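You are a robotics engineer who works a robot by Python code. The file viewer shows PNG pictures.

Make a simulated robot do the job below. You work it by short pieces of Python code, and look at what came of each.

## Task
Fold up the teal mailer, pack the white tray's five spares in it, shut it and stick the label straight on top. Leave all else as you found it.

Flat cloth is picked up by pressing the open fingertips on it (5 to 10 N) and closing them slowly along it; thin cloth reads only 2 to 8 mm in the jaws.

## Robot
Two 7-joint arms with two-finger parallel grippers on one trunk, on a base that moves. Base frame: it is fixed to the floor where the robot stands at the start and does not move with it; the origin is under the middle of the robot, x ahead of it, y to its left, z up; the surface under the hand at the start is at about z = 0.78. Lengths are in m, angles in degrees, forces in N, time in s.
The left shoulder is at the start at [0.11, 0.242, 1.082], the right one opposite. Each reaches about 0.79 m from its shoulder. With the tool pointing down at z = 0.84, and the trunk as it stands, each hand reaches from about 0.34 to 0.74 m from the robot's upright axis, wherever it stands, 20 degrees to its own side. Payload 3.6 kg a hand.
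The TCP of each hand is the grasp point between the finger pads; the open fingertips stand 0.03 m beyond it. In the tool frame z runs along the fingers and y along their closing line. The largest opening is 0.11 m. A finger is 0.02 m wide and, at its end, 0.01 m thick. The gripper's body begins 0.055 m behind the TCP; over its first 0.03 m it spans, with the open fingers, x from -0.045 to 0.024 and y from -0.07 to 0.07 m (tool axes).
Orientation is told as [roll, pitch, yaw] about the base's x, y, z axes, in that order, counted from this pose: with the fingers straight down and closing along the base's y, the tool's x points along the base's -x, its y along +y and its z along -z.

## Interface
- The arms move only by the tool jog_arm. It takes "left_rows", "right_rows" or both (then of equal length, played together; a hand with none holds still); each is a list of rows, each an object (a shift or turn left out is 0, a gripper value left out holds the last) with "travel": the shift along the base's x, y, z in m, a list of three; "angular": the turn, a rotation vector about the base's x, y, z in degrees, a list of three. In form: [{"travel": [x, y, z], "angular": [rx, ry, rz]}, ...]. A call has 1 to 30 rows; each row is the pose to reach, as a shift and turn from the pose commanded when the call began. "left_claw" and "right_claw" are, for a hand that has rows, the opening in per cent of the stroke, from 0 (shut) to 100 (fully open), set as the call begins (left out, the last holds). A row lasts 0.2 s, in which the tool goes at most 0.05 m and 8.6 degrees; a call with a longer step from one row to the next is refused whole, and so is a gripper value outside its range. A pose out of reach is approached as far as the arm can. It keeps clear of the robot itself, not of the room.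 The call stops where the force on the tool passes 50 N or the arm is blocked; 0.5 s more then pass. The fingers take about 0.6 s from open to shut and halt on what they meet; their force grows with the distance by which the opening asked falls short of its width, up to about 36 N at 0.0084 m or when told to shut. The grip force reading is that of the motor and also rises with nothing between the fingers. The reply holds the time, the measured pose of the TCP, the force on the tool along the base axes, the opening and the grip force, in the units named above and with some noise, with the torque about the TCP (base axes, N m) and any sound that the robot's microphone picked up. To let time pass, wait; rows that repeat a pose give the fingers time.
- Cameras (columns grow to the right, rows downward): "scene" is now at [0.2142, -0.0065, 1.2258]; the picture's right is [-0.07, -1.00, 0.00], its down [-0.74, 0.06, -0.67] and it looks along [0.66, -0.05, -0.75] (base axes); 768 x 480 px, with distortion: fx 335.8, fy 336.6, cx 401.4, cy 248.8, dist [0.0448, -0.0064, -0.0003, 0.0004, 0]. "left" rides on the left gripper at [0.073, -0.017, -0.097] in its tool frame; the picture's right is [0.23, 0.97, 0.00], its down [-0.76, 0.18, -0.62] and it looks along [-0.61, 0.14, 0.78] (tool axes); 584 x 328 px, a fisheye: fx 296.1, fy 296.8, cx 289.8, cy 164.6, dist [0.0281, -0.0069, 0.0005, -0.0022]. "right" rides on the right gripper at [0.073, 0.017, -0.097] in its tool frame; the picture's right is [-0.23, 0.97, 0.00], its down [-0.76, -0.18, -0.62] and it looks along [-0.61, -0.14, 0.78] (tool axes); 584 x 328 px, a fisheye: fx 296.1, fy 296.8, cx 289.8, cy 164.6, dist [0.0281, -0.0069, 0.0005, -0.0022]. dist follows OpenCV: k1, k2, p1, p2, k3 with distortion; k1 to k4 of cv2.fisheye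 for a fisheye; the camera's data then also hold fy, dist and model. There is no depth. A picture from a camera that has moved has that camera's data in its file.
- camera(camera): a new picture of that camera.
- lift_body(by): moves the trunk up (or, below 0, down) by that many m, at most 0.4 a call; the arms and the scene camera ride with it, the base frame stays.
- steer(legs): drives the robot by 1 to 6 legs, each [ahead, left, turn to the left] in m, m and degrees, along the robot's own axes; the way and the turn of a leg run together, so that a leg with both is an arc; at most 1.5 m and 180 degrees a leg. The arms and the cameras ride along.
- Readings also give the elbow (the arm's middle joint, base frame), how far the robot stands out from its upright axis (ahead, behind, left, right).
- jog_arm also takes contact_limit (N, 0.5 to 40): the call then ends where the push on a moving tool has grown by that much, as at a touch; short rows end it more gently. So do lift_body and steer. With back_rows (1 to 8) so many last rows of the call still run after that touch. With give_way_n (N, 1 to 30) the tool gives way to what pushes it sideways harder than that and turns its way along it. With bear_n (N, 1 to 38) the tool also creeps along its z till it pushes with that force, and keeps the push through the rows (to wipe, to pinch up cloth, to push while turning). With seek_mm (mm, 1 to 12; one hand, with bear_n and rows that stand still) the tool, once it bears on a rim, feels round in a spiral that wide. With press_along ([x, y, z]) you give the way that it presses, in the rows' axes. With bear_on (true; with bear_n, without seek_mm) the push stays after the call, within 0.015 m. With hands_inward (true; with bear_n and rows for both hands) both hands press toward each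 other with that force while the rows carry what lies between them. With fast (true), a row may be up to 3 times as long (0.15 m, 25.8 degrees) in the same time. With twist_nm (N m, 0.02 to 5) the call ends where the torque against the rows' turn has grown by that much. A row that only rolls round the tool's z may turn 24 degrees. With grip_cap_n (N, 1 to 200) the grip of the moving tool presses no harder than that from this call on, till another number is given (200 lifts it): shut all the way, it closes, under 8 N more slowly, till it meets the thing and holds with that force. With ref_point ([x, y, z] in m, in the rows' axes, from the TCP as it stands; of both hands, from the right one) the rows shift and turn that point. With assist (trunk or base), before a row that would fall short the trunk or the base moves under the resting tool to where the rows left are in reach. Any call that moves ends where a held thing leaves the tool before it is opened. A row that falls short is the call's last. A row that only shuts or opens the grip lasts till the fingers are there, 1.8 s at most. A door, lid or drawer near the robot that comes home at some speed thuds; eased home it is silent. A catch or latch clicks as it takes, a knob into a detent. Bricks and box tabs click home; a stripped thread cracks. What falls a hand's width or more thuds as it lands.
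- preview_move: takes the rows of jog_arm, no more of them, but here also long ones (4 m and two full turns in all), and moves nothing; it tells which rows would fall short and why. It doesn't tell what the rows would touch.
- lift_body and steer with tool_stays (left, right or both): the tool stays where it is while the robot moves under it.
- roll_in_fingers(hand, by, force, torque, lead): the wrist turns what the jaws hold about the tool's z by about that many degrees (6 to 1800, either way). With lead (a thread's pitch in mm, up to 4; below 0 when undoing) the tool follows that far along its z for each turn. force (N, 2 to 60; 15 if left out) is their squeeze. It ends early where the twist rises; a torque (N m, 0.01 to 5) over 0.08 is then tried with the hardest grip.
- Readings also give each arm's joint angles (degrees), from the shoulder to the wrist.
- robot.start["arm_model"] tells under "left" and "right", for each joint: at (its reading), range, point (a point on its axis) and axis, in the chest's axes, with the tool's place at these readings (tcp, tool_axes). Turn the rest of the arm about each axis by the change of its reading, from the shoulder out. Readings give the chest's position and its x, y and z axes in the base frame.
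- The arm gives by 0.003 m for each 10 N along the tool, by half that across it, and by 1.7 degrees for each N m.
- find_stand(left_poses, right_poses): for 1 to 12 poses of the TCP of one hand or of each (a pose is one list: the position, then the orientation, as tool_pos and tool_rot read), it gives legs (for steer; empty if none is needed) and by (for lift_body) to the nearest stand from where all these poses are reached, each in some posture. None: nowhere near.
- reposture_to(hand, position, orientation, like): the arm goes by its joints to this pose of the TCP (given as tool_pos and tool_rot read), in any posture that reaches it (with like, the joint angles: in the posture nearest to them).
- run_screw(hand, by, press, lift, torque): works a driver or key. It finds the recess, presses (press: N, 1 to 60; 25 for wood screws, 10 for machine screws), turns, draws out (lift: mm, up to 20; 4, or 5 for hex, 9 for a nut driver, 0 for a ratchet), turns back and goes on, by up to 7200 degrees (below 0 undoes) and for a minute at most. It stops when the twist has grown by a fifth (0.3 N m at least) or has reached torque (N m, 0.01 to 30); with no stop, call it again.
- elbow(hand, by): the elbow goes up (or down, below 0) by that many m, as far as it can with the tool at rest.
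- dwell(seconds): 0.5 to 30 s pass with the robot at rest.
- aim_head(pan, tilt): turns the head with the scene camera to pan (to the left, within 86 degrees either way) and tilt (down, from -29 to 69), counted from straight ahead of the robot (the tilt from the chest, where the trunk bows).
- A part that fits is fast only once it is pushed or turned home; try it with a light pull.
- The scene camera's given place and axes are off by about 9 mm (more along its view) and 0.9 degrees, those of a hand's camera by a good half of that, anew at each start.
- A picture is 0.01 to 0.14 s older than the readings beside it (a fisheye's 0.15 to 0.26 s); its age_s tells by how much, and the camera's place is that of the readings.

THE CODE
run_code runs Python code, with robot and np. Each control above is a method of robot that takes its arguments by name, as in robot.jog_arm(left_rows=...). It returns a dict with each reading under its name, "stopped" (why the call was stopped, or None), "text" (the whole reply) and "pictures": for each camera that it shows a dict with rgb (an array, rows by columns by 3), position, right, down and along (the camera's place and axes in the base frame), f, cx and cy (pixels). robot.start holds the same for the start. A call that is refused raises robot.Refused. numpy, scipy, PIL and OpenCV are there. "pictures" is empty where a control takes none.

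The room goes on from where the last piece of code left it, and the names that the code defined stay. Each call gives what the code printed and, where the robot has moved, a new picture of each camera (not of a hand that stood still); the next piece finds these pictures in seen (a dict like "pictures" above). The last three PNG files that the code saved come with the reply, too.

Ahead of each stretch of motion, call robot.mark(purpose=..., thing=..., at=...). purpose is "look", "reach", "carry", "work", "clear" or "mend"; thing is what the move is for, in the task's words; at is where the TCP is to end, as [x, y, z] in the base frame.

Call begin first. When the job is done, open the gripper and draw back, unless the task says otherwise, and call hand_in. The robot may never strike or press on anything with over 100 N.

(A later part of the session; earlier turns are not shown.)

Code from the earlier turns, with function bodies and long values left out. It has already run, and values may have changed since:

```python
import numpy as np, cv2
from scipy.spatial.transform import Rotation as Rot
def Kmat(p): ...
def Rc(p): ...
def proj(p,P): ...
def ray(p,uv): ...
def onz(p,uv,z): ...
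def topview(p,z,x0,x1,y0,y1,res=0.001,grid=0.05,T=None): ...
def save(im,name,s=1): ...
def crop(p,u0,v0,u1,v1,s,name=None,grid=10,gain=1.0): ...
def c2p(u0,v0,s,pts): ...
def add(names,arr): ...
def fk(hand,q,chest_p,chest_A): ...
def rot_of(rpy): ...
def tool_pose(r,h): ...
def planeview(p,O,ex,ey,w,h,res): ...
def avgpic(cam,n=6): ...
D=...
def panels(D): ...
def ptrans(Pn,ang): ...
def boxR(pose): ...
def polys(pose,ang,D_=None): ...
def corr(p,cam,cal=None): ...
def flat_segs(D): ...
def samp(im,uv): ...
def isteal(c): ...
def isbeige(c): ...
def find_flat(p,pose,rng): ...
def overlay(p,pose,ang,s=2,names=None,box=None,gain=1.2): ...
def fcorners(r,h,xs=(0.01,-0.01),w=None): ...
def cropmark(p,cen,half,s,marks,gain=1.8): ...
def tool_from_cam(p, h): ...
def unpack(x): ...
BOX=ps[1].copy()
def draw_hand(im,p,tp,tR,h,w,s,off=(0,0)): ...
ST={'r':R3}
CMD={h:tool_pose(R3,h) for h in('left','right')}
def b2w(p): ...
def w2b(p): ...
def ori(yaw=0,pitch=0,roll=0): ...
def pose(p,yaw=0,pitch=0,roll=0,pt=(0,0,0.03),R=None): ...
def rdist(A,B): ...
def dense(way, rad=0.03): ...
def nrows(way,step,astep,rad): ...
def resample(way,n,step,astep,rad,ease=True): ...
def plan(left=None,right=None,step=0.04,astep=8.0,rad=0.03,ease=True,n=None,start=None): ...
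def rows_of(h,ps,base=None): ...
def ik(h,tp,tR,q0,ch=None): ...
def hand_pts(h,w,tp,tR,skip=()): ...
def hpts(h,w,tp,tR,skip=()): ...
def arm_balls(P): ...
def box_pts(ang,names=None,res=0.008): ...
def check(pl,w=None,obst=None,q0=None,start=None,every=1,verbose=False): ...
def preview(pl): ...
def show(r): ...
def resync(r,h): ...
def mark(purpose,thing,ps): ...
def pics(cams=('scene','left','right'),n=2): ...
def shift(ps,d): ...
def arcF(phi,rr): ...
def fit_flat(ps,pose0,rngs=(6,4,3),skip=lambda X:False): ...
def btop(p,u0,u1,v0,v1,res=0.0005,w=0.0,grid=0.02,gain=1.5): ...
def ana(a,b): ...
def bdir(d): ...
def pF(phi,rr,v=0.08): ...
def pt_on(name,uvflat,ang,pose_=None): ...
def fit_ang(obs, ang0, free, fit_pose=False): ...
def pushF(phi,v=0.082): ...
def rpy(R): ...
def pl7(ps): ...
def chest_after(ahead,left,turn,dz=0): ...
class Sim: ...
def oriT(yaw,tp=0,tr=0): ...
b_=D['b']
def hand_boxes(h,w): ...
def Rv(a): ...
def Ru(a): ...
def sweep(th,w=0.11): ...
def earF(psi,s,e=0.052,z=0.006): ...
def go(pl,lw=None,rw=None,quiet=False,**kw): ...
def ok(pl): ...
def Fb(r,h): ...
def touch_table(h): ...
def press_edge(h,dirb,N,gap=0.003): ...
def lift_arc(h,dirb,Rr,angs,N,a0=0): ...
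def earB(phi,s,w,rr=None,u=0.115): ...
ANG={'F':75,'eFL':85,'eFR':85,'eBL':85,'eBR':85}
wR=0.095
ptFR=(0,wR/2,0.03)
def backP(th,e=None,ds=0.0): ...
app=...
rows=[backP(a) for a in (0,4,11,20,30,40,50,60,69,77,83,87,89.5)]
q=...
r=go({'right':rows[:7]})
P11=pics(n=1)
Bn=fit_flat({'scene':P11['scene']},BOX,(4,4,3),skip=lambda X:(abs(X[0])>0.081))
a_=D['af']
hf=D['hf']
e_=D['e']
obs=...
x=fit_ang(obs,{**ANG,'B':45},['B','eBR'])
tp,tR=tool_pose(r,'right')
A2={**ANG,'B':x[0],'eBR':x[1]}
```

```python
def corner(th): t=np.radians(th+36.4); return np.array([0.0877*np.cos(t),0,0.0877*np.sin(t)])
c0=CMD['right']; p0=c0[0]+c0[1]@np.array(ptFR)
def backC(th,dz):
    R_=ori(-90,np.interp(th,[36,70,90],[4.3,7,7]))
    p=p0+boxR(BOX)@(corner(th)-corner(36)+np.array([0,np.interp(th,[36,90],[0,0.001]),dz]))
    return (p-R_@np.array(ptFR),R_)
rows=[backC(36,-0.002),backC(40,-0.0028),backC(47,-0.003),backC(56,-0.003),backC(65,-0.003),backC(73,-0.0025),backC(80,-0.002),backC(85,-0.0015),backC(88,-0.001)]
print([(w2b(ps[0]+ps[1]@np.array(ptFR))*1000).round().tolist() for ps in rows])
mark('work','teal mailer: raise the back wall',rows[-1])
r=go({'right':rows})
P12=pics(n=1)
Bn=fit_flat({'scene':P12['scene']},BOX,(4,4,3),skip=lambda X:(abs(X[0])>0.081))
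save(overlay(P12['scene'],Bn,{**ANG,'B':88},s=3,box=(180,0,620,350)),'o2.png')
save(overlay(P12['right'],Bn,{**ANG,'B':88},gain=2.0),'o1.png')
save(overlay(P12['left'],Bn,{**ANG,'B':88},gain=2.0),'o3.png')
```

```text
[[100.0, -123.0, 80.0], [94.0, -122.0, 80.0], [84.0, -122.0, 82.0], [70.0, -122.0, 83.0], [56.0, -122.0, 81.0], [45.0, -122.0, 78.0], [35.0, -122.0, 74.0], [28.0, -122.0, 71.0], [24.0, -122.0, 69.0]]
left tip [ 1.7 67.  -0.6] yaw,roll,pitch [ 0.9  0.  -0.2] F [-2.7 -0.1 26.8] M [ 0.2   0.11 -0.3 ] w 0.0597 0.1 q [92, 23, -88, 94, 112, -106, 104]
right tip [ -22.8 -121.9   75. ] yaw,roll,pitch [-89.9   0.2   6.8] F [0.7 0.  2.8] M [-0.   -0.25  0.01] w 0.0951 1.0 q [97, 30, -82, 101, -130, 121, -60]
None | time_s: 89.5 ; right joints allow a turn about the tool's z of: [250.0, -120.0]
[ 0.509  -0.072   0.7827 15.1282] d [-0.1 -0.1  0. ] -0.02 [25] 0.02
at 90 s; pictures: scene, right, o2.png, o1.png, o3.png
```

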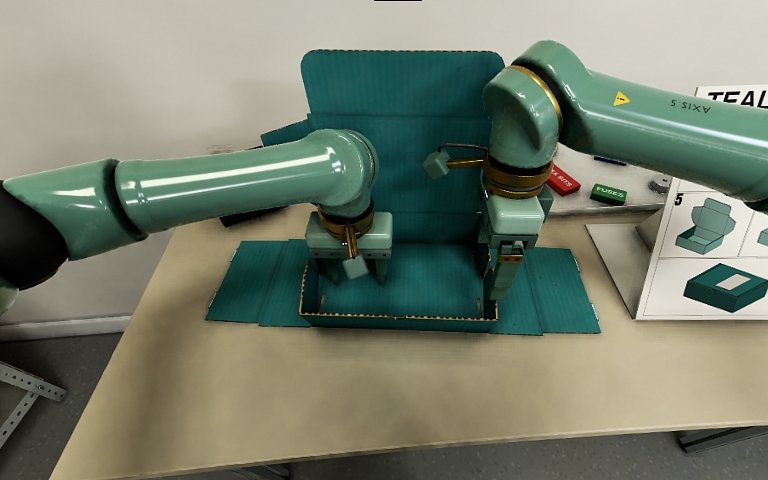

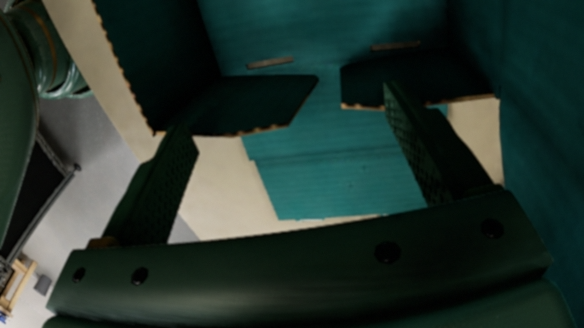

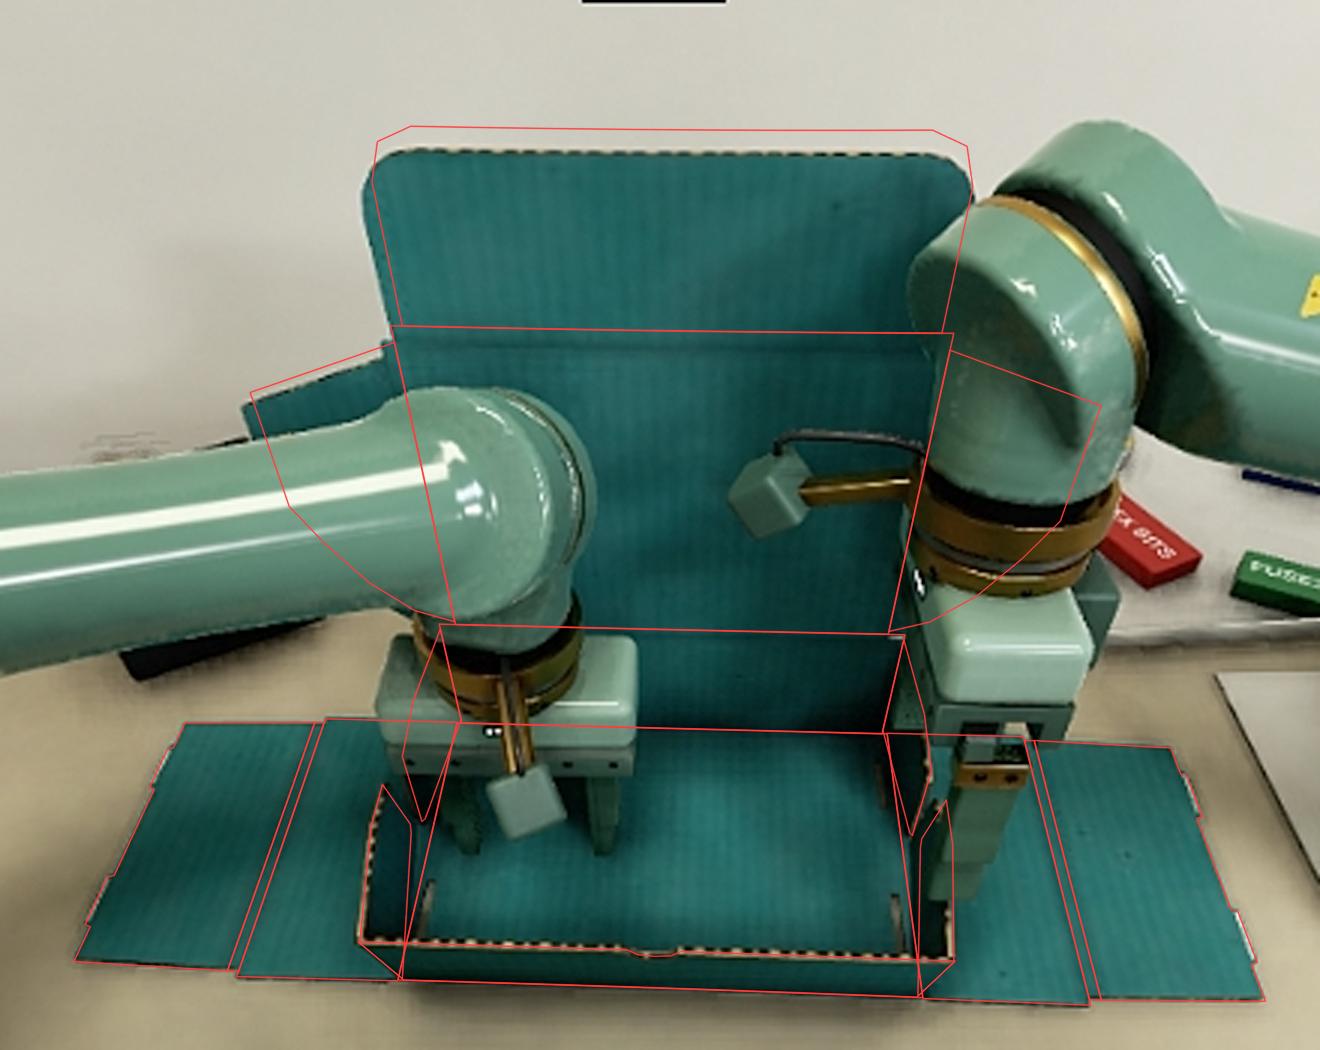

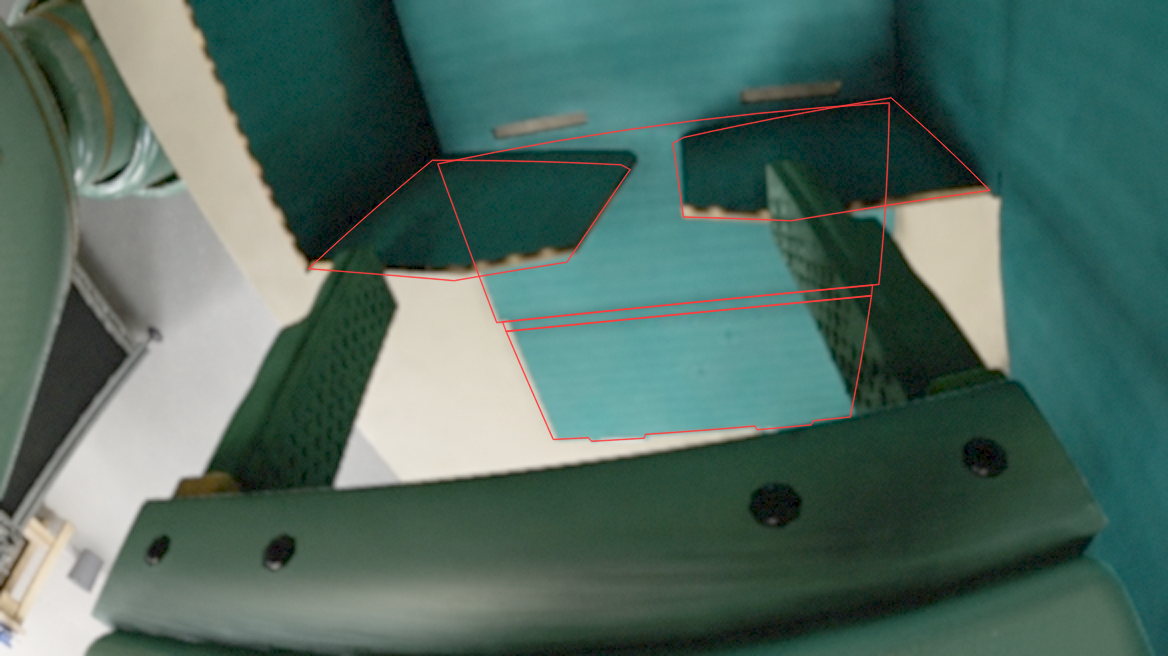

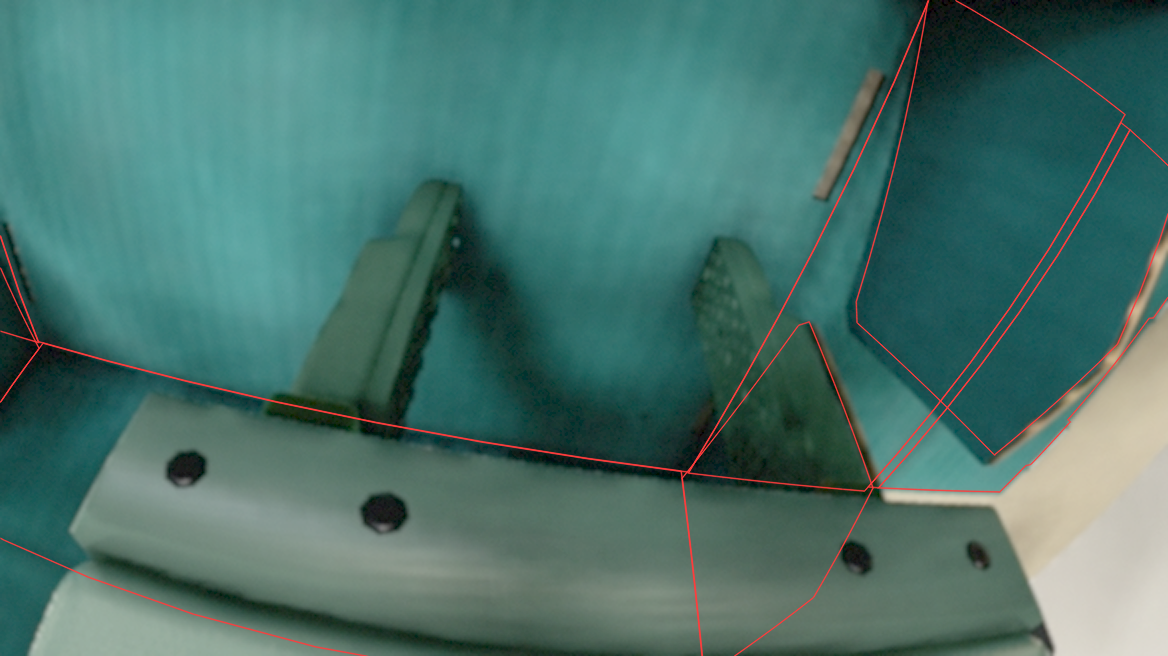

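```python
BOX[:]=Bn; ANG={'F':75,'eFL':86,'eFR':87,'eBL':85,'eBR':86,'B':90}
resync(ST['r'],'left')
def earHold(al,e=0.071,s=0.008,v=0.124):
    t=np.radians(al); return pose((-b_-s*np.sin(t)+e*np.cos(t),v,s*np.cos(t)+e*np.sin(t)-0.0012),0,-al)
G0=earHold(14,e=0.070)
pl=plan(left=[pose((-0.004,0.066,0.092),0,-3),pose((-0.030,0.126,0.100),0,-14),G0],step=0.03,rad=0.02)
check(pl,{'left':0.032},obst=box_pts(ANG,['F','eFL','eBL','B','lid','T','wL']),verbose=False)
for ps in pl['left']: print((w2b(ps[0]+ps[1][:,2]*.03)*1000).round(),end='')
print(ok(pl))
```

```text
9 rows {'l_ik': (-0.0, 8), 'l_obst': (0.014, 0), 'l_fing': (0.012, 8), 'l_low': (0.094, 0), 'r_ik': (-0.0, 8), 'board': (0.105, 0), 'hands': (0.026, 2)} {'left': [92, 38, -88, 116, 98, -104, 110]}
[ 1. 67.  6.][-1. 67. 36.][-2. 66. 66.][-8. 76. 92.][-19. 102.  97.][-27. 125.  88.][-23. 125.  59.][-19. 124.  35.][-16. 124.  23.]True
at 90 s; pictures: scene
```

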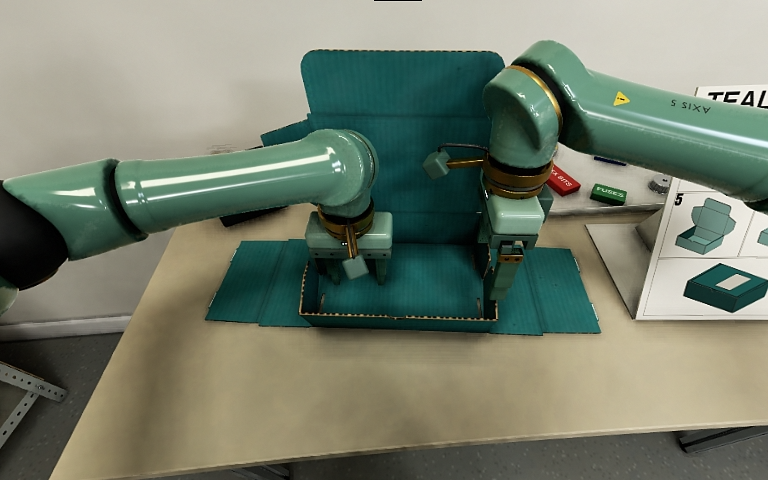

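```python
import inspect
Pn=pics(['scene','left','right'],1)
for k in Pn: save(Pn[k]['rgb'],'/tmp/n_%s.png'%k) if False else None
print(Pn['scene'].keys())
```

```text
dict_keys(['position', 'right', 'down', 'along', 'f', 'cx', 'cy', 'fy', 'dist', 'model', 'age_s', 'rgb'])
at 90 s; pictures: none, as the robot has not moved
```

```python
from PIL import Image
for k in Pn:
    Image.fromarray(np.clip(Pn[k]['rgb'],0,255).astype(np.uint8)).resize((Pn[k]['rgb'].shape[1]*2,Pn[k]['rgb'].shape[0]*2),Image.LANCZOS).save('n_%s.png'%k)
show(ST['r'])
```

```text
left tip [ 1.7 67.1 -0.6] yaw,roll,pitch [ 1.   0.  -0.2] F [-2.7 -0.1 26.8] M [ 0.2   0.11 -0.3 ] w 0.0597 0.1 q [92, 23, -88, 94, 112, -106, 104]
right tip [ -22.7 -121.8   75. ] yaw,roll,pitch [-89.9   0.2   6.8] F [0.7 0.  2.8] M [-0.   -0.25  0.01] w 0.0951 1.0 q [97, 30, -82, 101, -130, 121, -60]
None | time_s: 89.5 ; right joints allow a turn about the tool's z of: [250.0, -120.0]
at 90 s; pictures: n_scene.png, n_left.png, n_right.png
```

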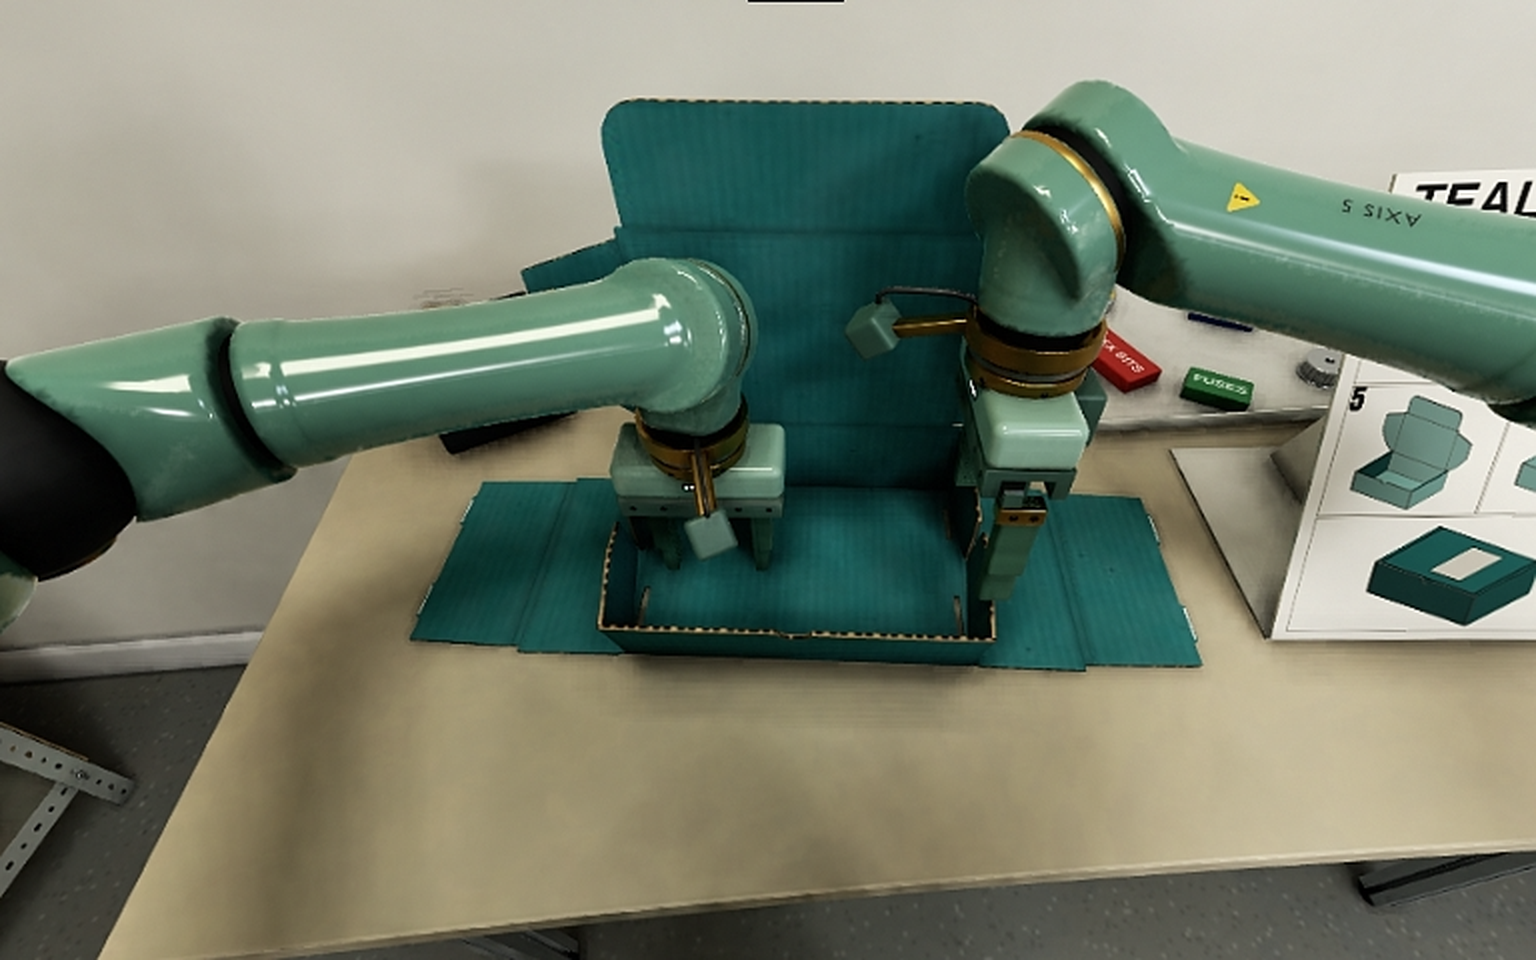

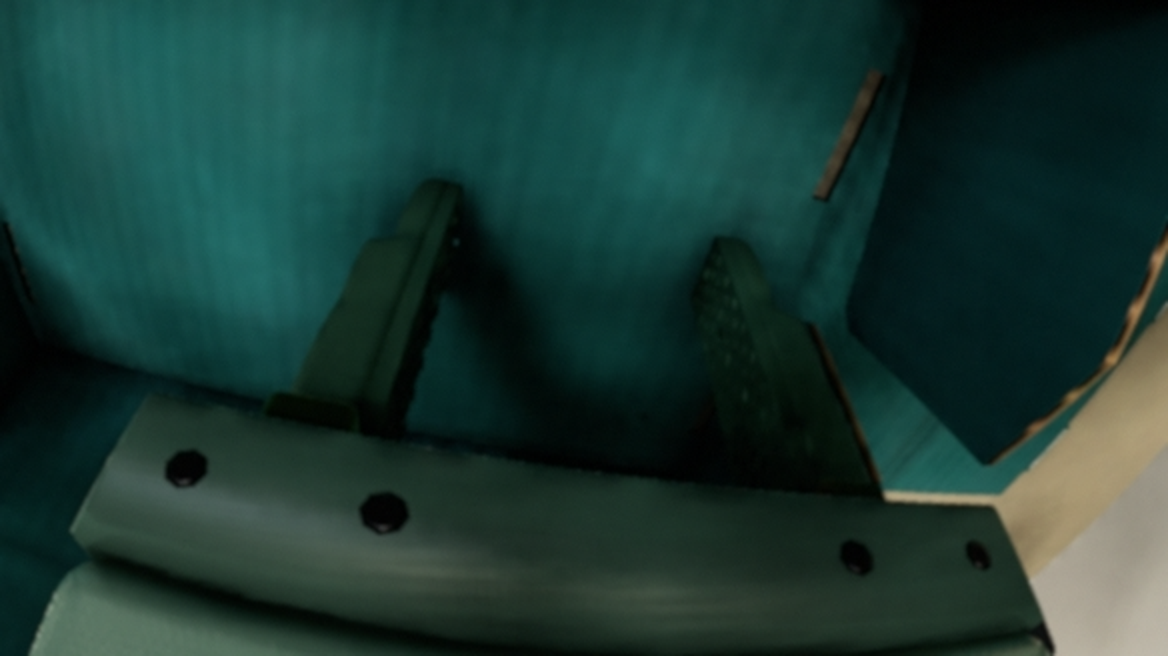

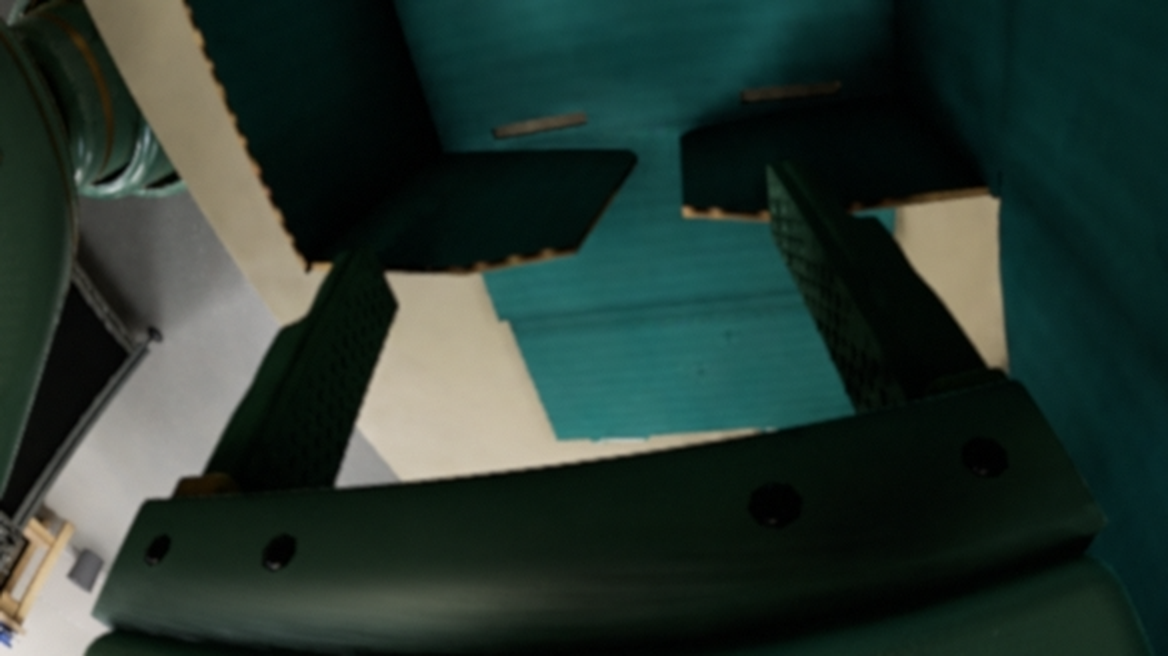

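```python
def pr(pl,h,pt=(0,0,0.03)):
    for p,R in pl[h]:
        e_=Rot.from_matrix(boxR(BOX).T@R@np.diag([-1.,1,-1])).as_euler('zxy',degrees=True)
        print((w2b(p+R@np.array(pt))*1000).round(1),e_.round(1))
print(pl.keys()); pr(pl,'left')
print(wR,ptFR,D)
im=overlay(Pn['scene'],BOX,ANG,4,box=(260,200,560,360),gain=1.5); save(im,'ov.png')
im=overlay(Pn['right'],BOX,ANG,2,gain=1.8); save(im,'ov2.png')
```

```text
dict_keys(['left'])
[ 1.1 67.   6.3] [ 1.1  0.  -0.4]
[-0.7 66.6 36.2] [ 0.7  0.  -1.3]
[-2.5 66.3 66.1] [ 0.3  0.  -2.2]
[-8.1 75.6 91.8] [ 0.   0.  -4.7]
[-19.4 101.6  96.6] [-0.   0.  -9.5]
[-27.5 124.6  88.4] [  0.    0.  -13.8]
[-22.7 124.9  58.9] [ -0.   0. -14.]
[-18.5 124.3  35.3] [ -0.   0. -14.]
[-16.4 124.   23.5] [ -0.   0. -14.]
0.095 (0, 0.0475, 0.03) {'a': np.float64(0.12600708027212146), 'b': np.float64(0.08240270689104982), 'hf': 0.0752, 'af': np.float64(0.12311386903167712), 'e': np.float64(0.07799430463087896), 'hs': np.float64(0.07792817180021056), 'st': np.float64(0.00549928903148127), 'hi': np.float64(0.07539119758041382), 'hb': np.float64(0.07669990167017307), 'dl': np.float64(0.16087435949706133), 'al': np.float64(0.1144563204422513), 'ww': np.float64(0.06784408821883886), 'tk': np.float64(0.07149805157689819), 'at': np.float64(0.10975097291897104), 'bi0': np.float64(0.08009988828882773), 'bi1': np.float64(0.0771520010178893), 'sl': np.float64(0.11929307246059027)}
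at 90 s; pictures: ov.png, ov2.png
```

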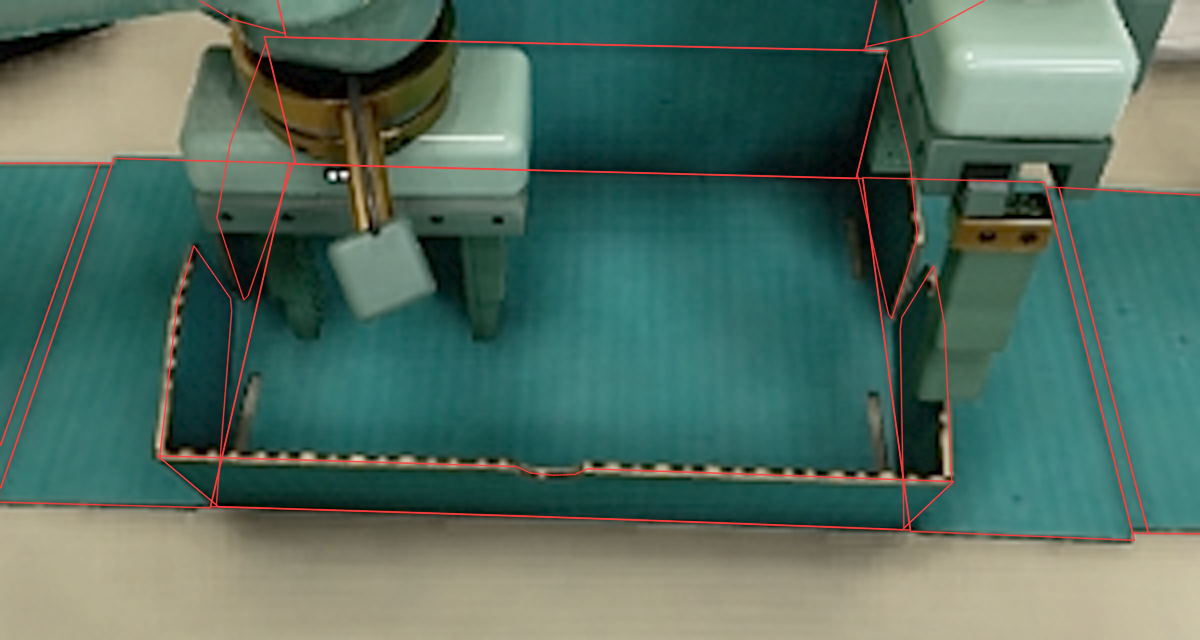

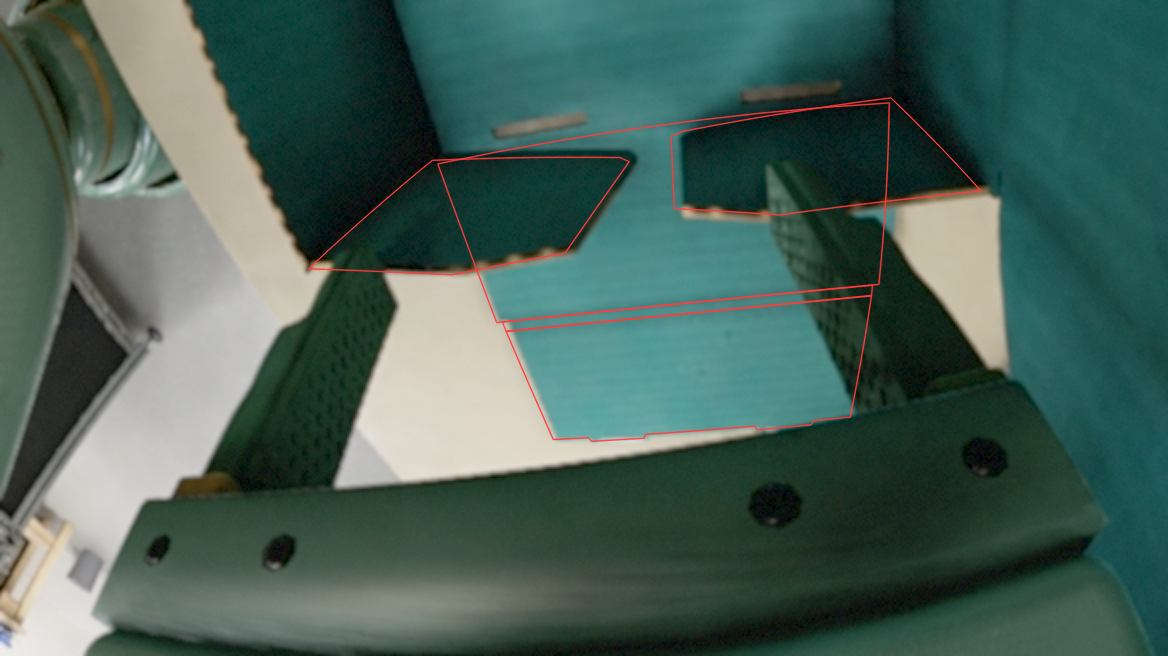

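```python
G0=pl['left'][-1]
c=CMD['right']; n=len(pl['left'])
pl2={'left':pl['left'],'right':[shift(c,(0,0,-0.0015))]*n}
print(ok(pl2))
mark('reach','left front ear of the mailer',G0)
r=go(pl2,lw=0.032)
```

```text
True
left tip [-17.9 124.9  20.9] yaw,roll,pitch [  0.2  -0.1 -13.8] F [ 0.5 -0.1  0. ] M [ 0.01 -0.01  0.04] w 0.0316 0.1 q [92, 38, -89, 117, 97, -104, 110]
right tip [ -22.1 -122.    74.4] yaw,roll,pitch [-89.9   0.1   6.5] F [-2.7 -0.4  7.8] M [-0.   -0.32 -0.03] w 0.0947 0.1 q [97, 30, -82, 101, -131, 121, -60]
None | time_s: 91.8 ; left joints allow a turn about the tool's z of: [280.0, -60.0] ; right joints allow a turn about the tool's z of: [250.0, -120.0]
at 92 s; pictures: scene, left
```

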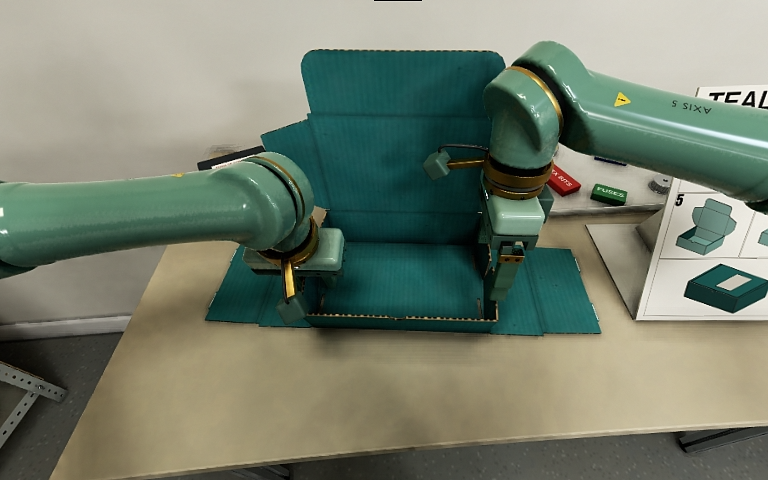

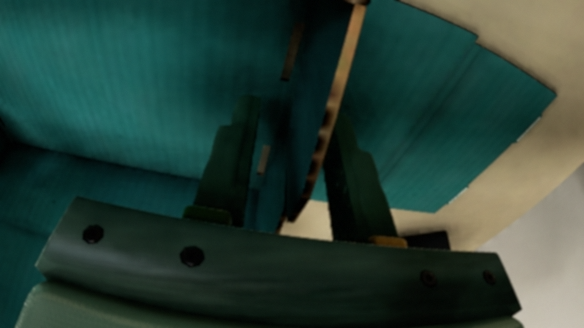

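```python
Pn=pics(('scene','left','right'),2)
save(overlay(Pn['left'],BOX,ANG,2,gain=1.9),'ov.png')
save(overlay(Pn['scene'],BOX,ANG,4,box=(230,200,560,360),gain=1.5),'ov2.png')
```

```text
at 92 s; pictures: ov.png, ov2.png
```

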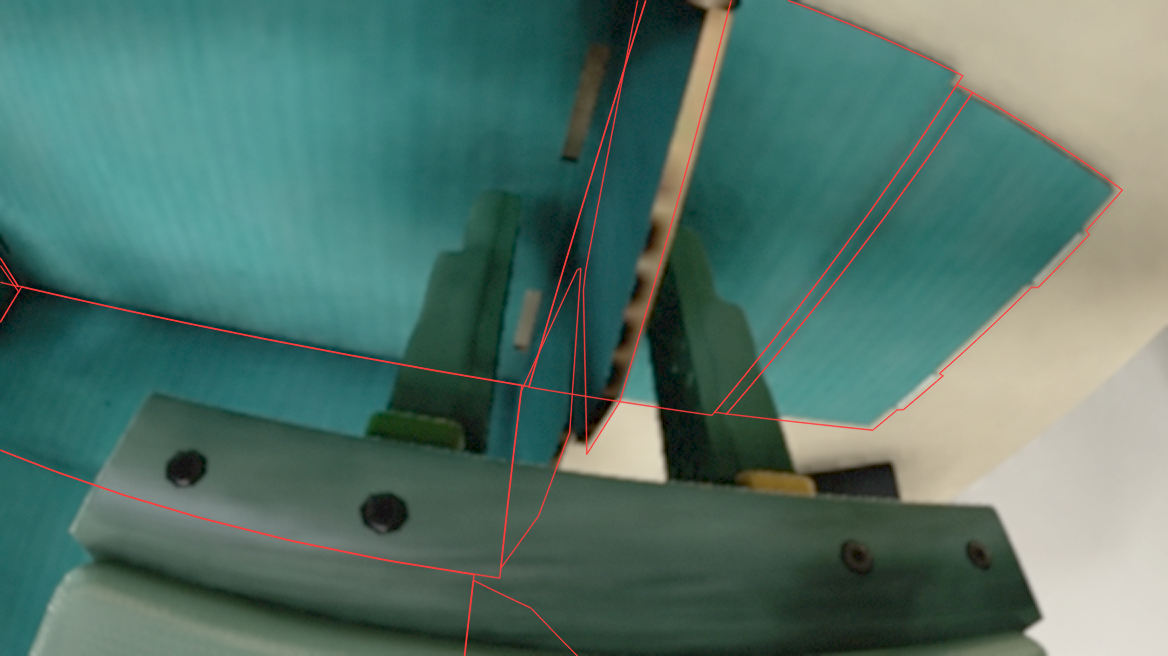

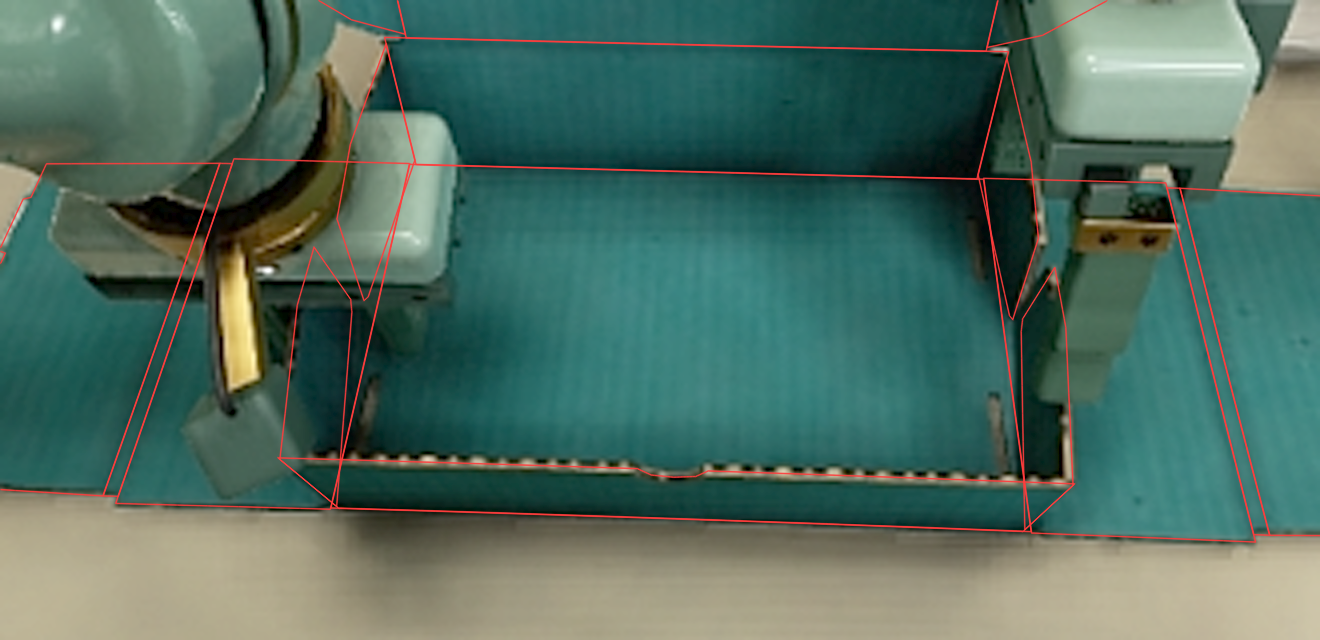

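```python
def rot_about(ps,pb,axb,deg):
    Rw=Rot.from_rotvec(np.radians(deg)*(boxR(BOX)@np.array(axb,float))).as_matrix(); c=b2w(pb)
    return (c+Rw@(ps[0]-c),Rw@ps[1])
resync(ST['r'],'left'); c=shift(CMD['left'],(0,-0.0005,0))
rows=[c]+[rot_about(c,(-b_,0,-0.0015),(0,1,0),a) for a in (2,6,10.5,13.5,14.8)]
pl={'left':rows}; pr(pl,'left'); print(ok(pl))
mark('work','front wall of the mailer',rows[-1])
r=go({'left':rows[:1]},lw=0.0)
r=go({'left':rows[1:]})
```

```text
[-17.9 124.4  20.9] [  0.2  -0.1 -13.8]
[-17.2 124.4  18.6] [  0.2  -0.1 -11.8]
[-15.9 124.4  14. ] [ 0.2 -0.1 -7.8]
[-14.9 124.4   8.8] [ 0.2 -0.1 -3.3]
[-14.5 124.4   5.2] [ 0.2 -0.1 -0.3]
[-14.3 124.4   3.7] [ 0.2 -0.1  1. ]
True
left tip [-18.1 125.9  20.8] yaw,roll,pitch [  0.7   0.1 -14.1] F [ 1.8 -2.5 -0.2] M [-0.02 -0.12  0.12] w 0.0021 36.4 q [92, 38, -89, 117, 97, -104, 111]
right tip [ -22.5 -122.3   75.7] yaw,roll,pitch [-89.9   0.1   6.5] F [-2.9  0.5  8.4] M [-0.07 -0.4   0.  ] w 0.0947 0.1 q [97, 30, -82, 101, -131, 121, -60]
None | time_s: 92.5 ; left joints allow a turn about the tool's z of: [280.0, -60.0]
left tip [-13.3 124.6   3.6] yaw,roll,pitch [ 0.2 -0.1  0.8] F [-0.4  0.   0. ] M [ 0.03 -0.06 -0.03] w 0.0021 36.5 q [92, 34, -89, 102, 113, -106, 101]
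right tip [ -22.3 -122.1   75.5] yaw,roll,pitch [-89.9   0.1   6.5] F [-1.5 -0.5  7.8] M [-0.03 -0.33 -0.08] w 0.0947 0.0 q [97, 30, -82, 101, -131, 121, -59]
None | time_s: 93.9 ; left joints allow a turn about the tool's z of: [300.0, -100.0]
at 94 s; pictures: scene, left
```

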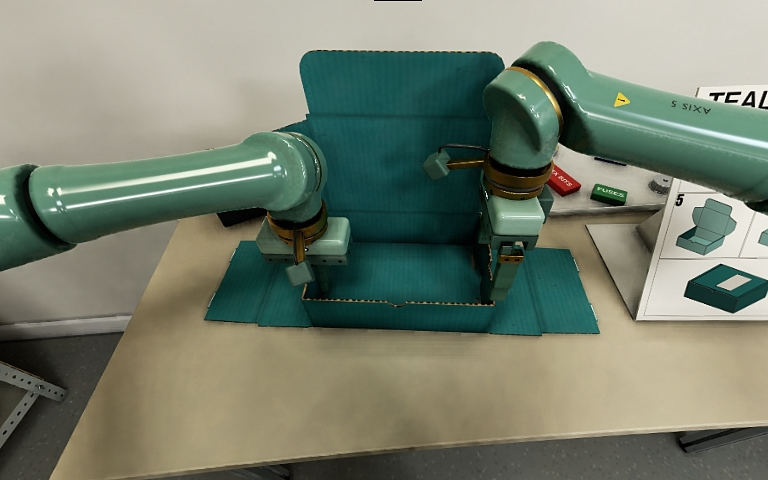

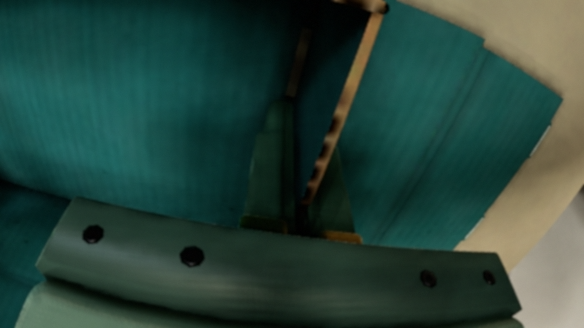

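```python
Pn=pics(('scene','left','right'),2)
ANG['F']=90; ANG['eFL']=89
save(overlay(Pn['right'],BOX,ANG,2,gain=1.9),'ov.png')
save(overlay(Pn['scene'],BOX,ANG,4,box=(230,200,560,360),gain=1.5),'ov2.png')
save(overlay(Pn['left'],BOX,ANG,2,gain=1.9),'ov3.png')
```

```text
at 94 s; pictures: ov.png, ov2.png, ov3.png
```

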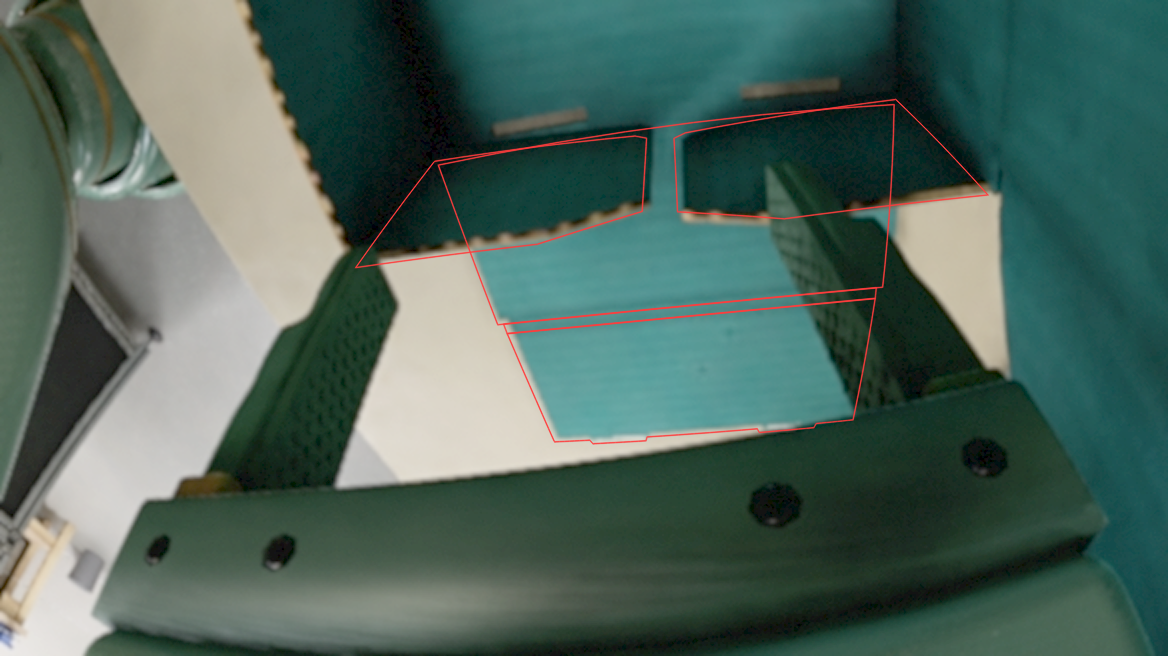

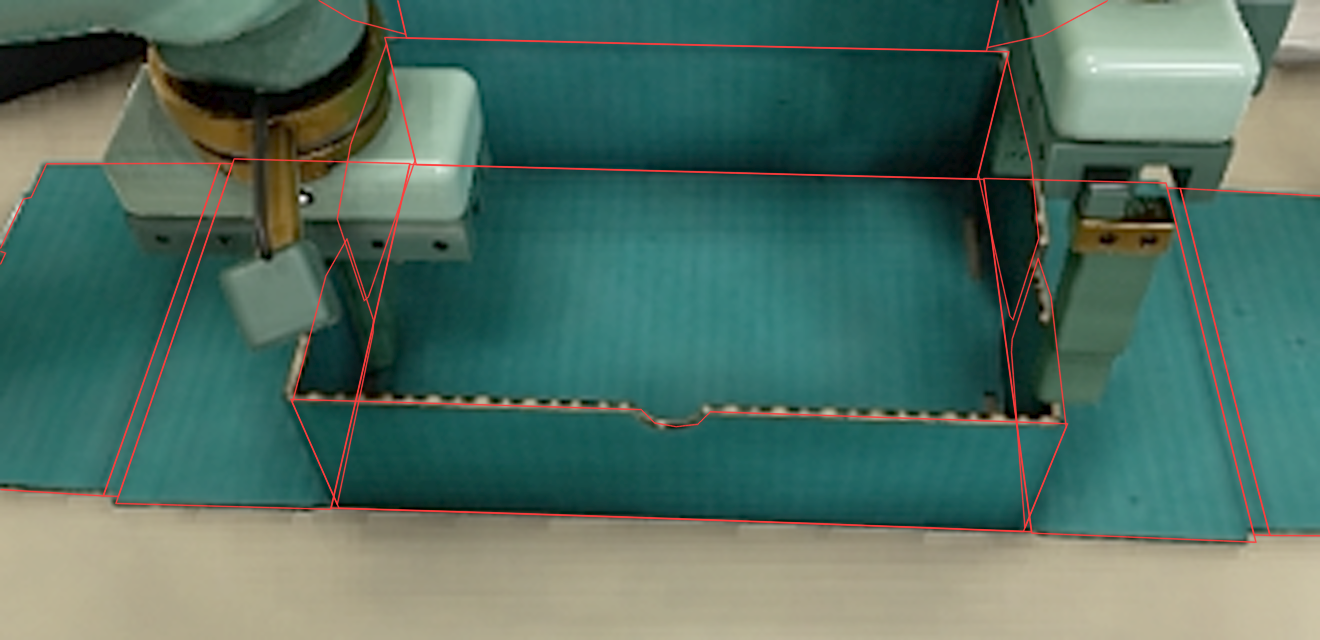

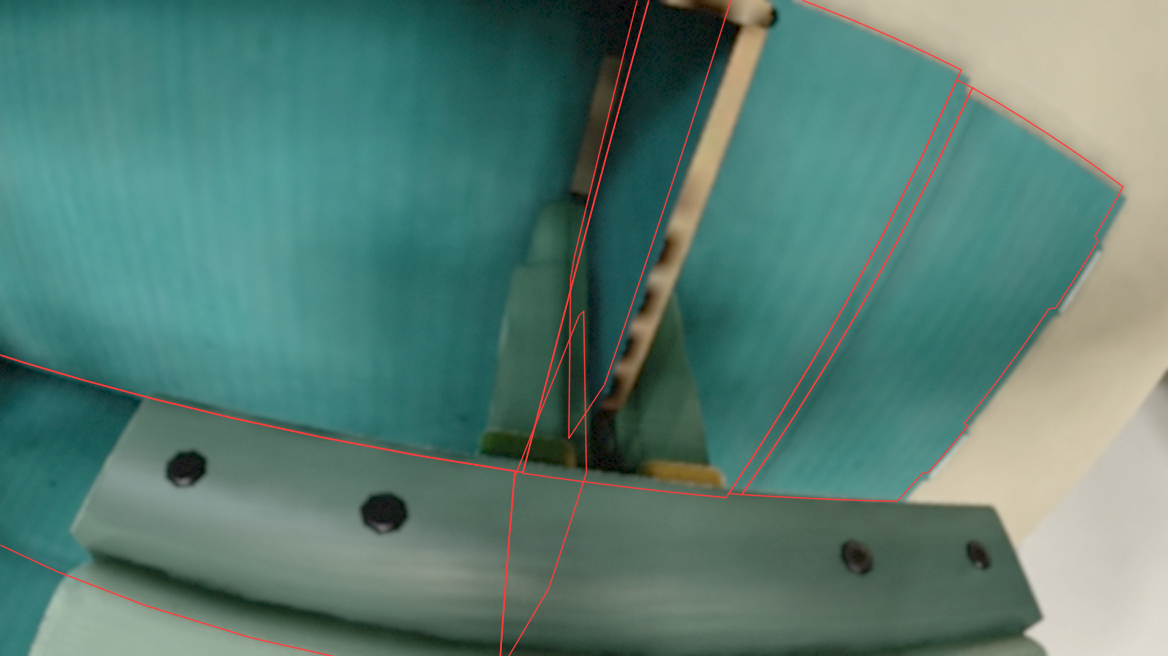

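```python
c=CMD['right']
rows=[rot_about(c,(0.027,0,0.069),(0,1,0),-a) for a in (3.5,5.3,6.0)]
pl={'right':rows}; pr(pl,'right',(0,-0.0475,0.03)); print(ok(pl))
mark('work','front wall of the mailer',rows[-1])
r=go(pl)
```

```text
[ -70.4 -121.5   73.4] [-90.   -0.    3.5]
[ -70.5 -121.5   70.4] [-90.   -0.    1.7]
[ -70.5 -121.5   69.2] [-90.  -0.   1.]
True
left tip [-14.3 125.    2.4] yaw,roll,pitch [ 0.2 -0.1  0.8] F [-0.7  0.2  0.2] M [ 0.03 -0.1   0.  ] w 0.0021 36.4 q [92, 34, -89, 102, 113, -106, 101]
right tip [ -22.7 -122.6   71. ] yaw,roll,pitch [-89.7   0.3   1.6] F [ 2.8  0.4 11. ] M [0.05 0.34 0.  ] w 0.0948 0.1 q [96, 32, -81, 106, -134, 118, -55]
None | time_s: 94.8 ; right joints allow a turn about the tool's z of: [240.0, -130.0]
at 95 s; pictures: scene, right
```

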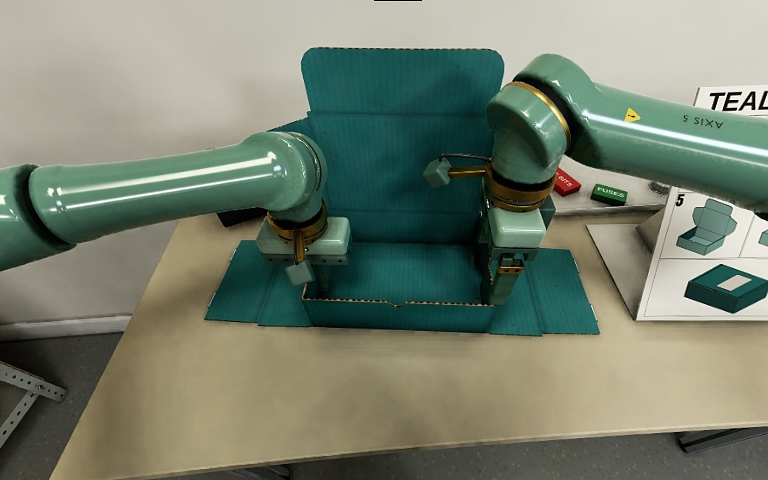

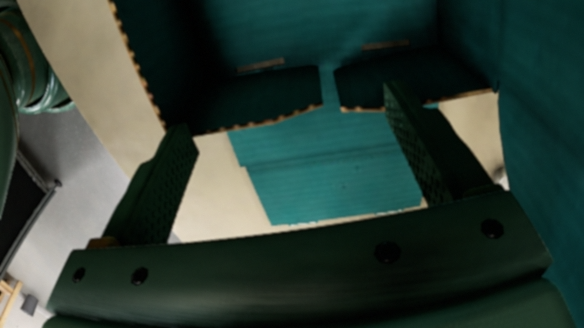

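```python
c=CMD['left']
G1=pose((0.0005,0.1255,0.003),0,0)
rows=[shift(c,(0,0.0005,0.0005))]+[ (c[0]+(G1[0]-c[0])*t, G1[1]) for t in (0.15,0.7,1.0)]
pl={'left':rows}; pr(pl,'left'); print(ok(pl))
mark('reach','both left ears of the mailer',G1)
r=go(pl,lw=0.026)
```

```text
[-14.3 124.9   4.2] [ 0.2 -0.1  1. ]
[-11.6 124.6   3.6] [0. 0. 0.]
[ -3.8 125.2   3.2] [0. 0. 0.]
[  0.5 125.5   3. ] [0. 0. 0.]
True
left tip [  2.2 127.5   3. ] yaw,roll,pitch [0.1 0.1 0.2] F [-0.6 -0.   0.7] M [-0.03  0.01  0.01] w 0.0263 0.1 q [92, 33, -88, 99, 113, -105, 98]
right tip [ -23.3 -122.7   70.9] yaw,roll,pitch [-89.7   0.3   1.6] F [ 0.7  0.6 10.8] M [ 0.03  0.34 -0.07] w 0.0951 0.7 q [96, 32, -81, 106, -134, 118, -55]
None | time_s: 96.2 ; left joints allow a turn about the tool's z of: [290.0, -80.0]
at 96 s; pictures: scene, left
```

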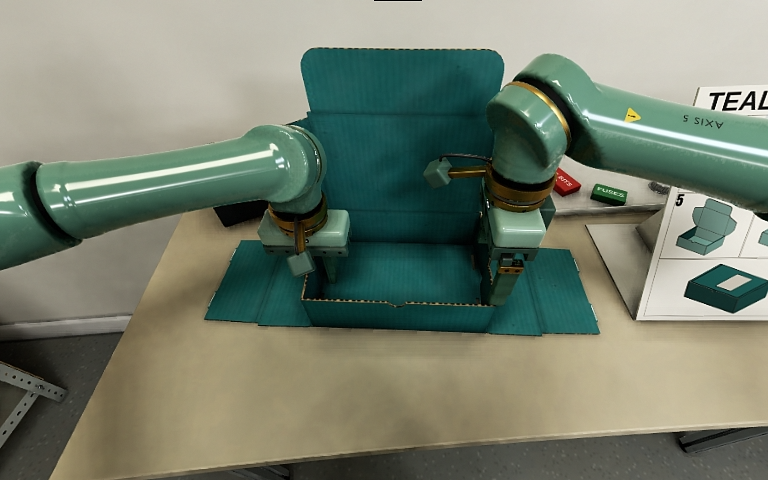

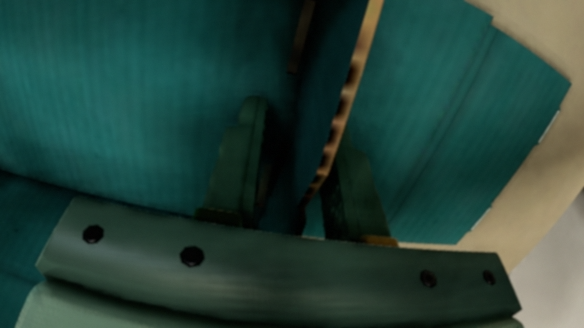

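```python
Pn=pics(('scene','left','right'),3)
ANG['eFL']=87
im=overlay(Pn['left'],BOX,ANG,4,box=(190,0,420,260),gain=2.2); im2=crop(Pn['left'],190,0,420,260,4,gain=2.4)
save(np.hstack([im,im2]),'ov.png')
save(overlay(Pn['scene'],BOX,ANG,4,box=(230,130,560,360),gain=1.5),'ov2.png')
save(overlay(Pn['right'],BOX,ANG,2,gain=1.9),'ov3.png')
show(robot.dwell(seconds=0.5)) if False else None
```

```text
at 96 s; pictures: ov.png, ov2.png, ov3.png
```

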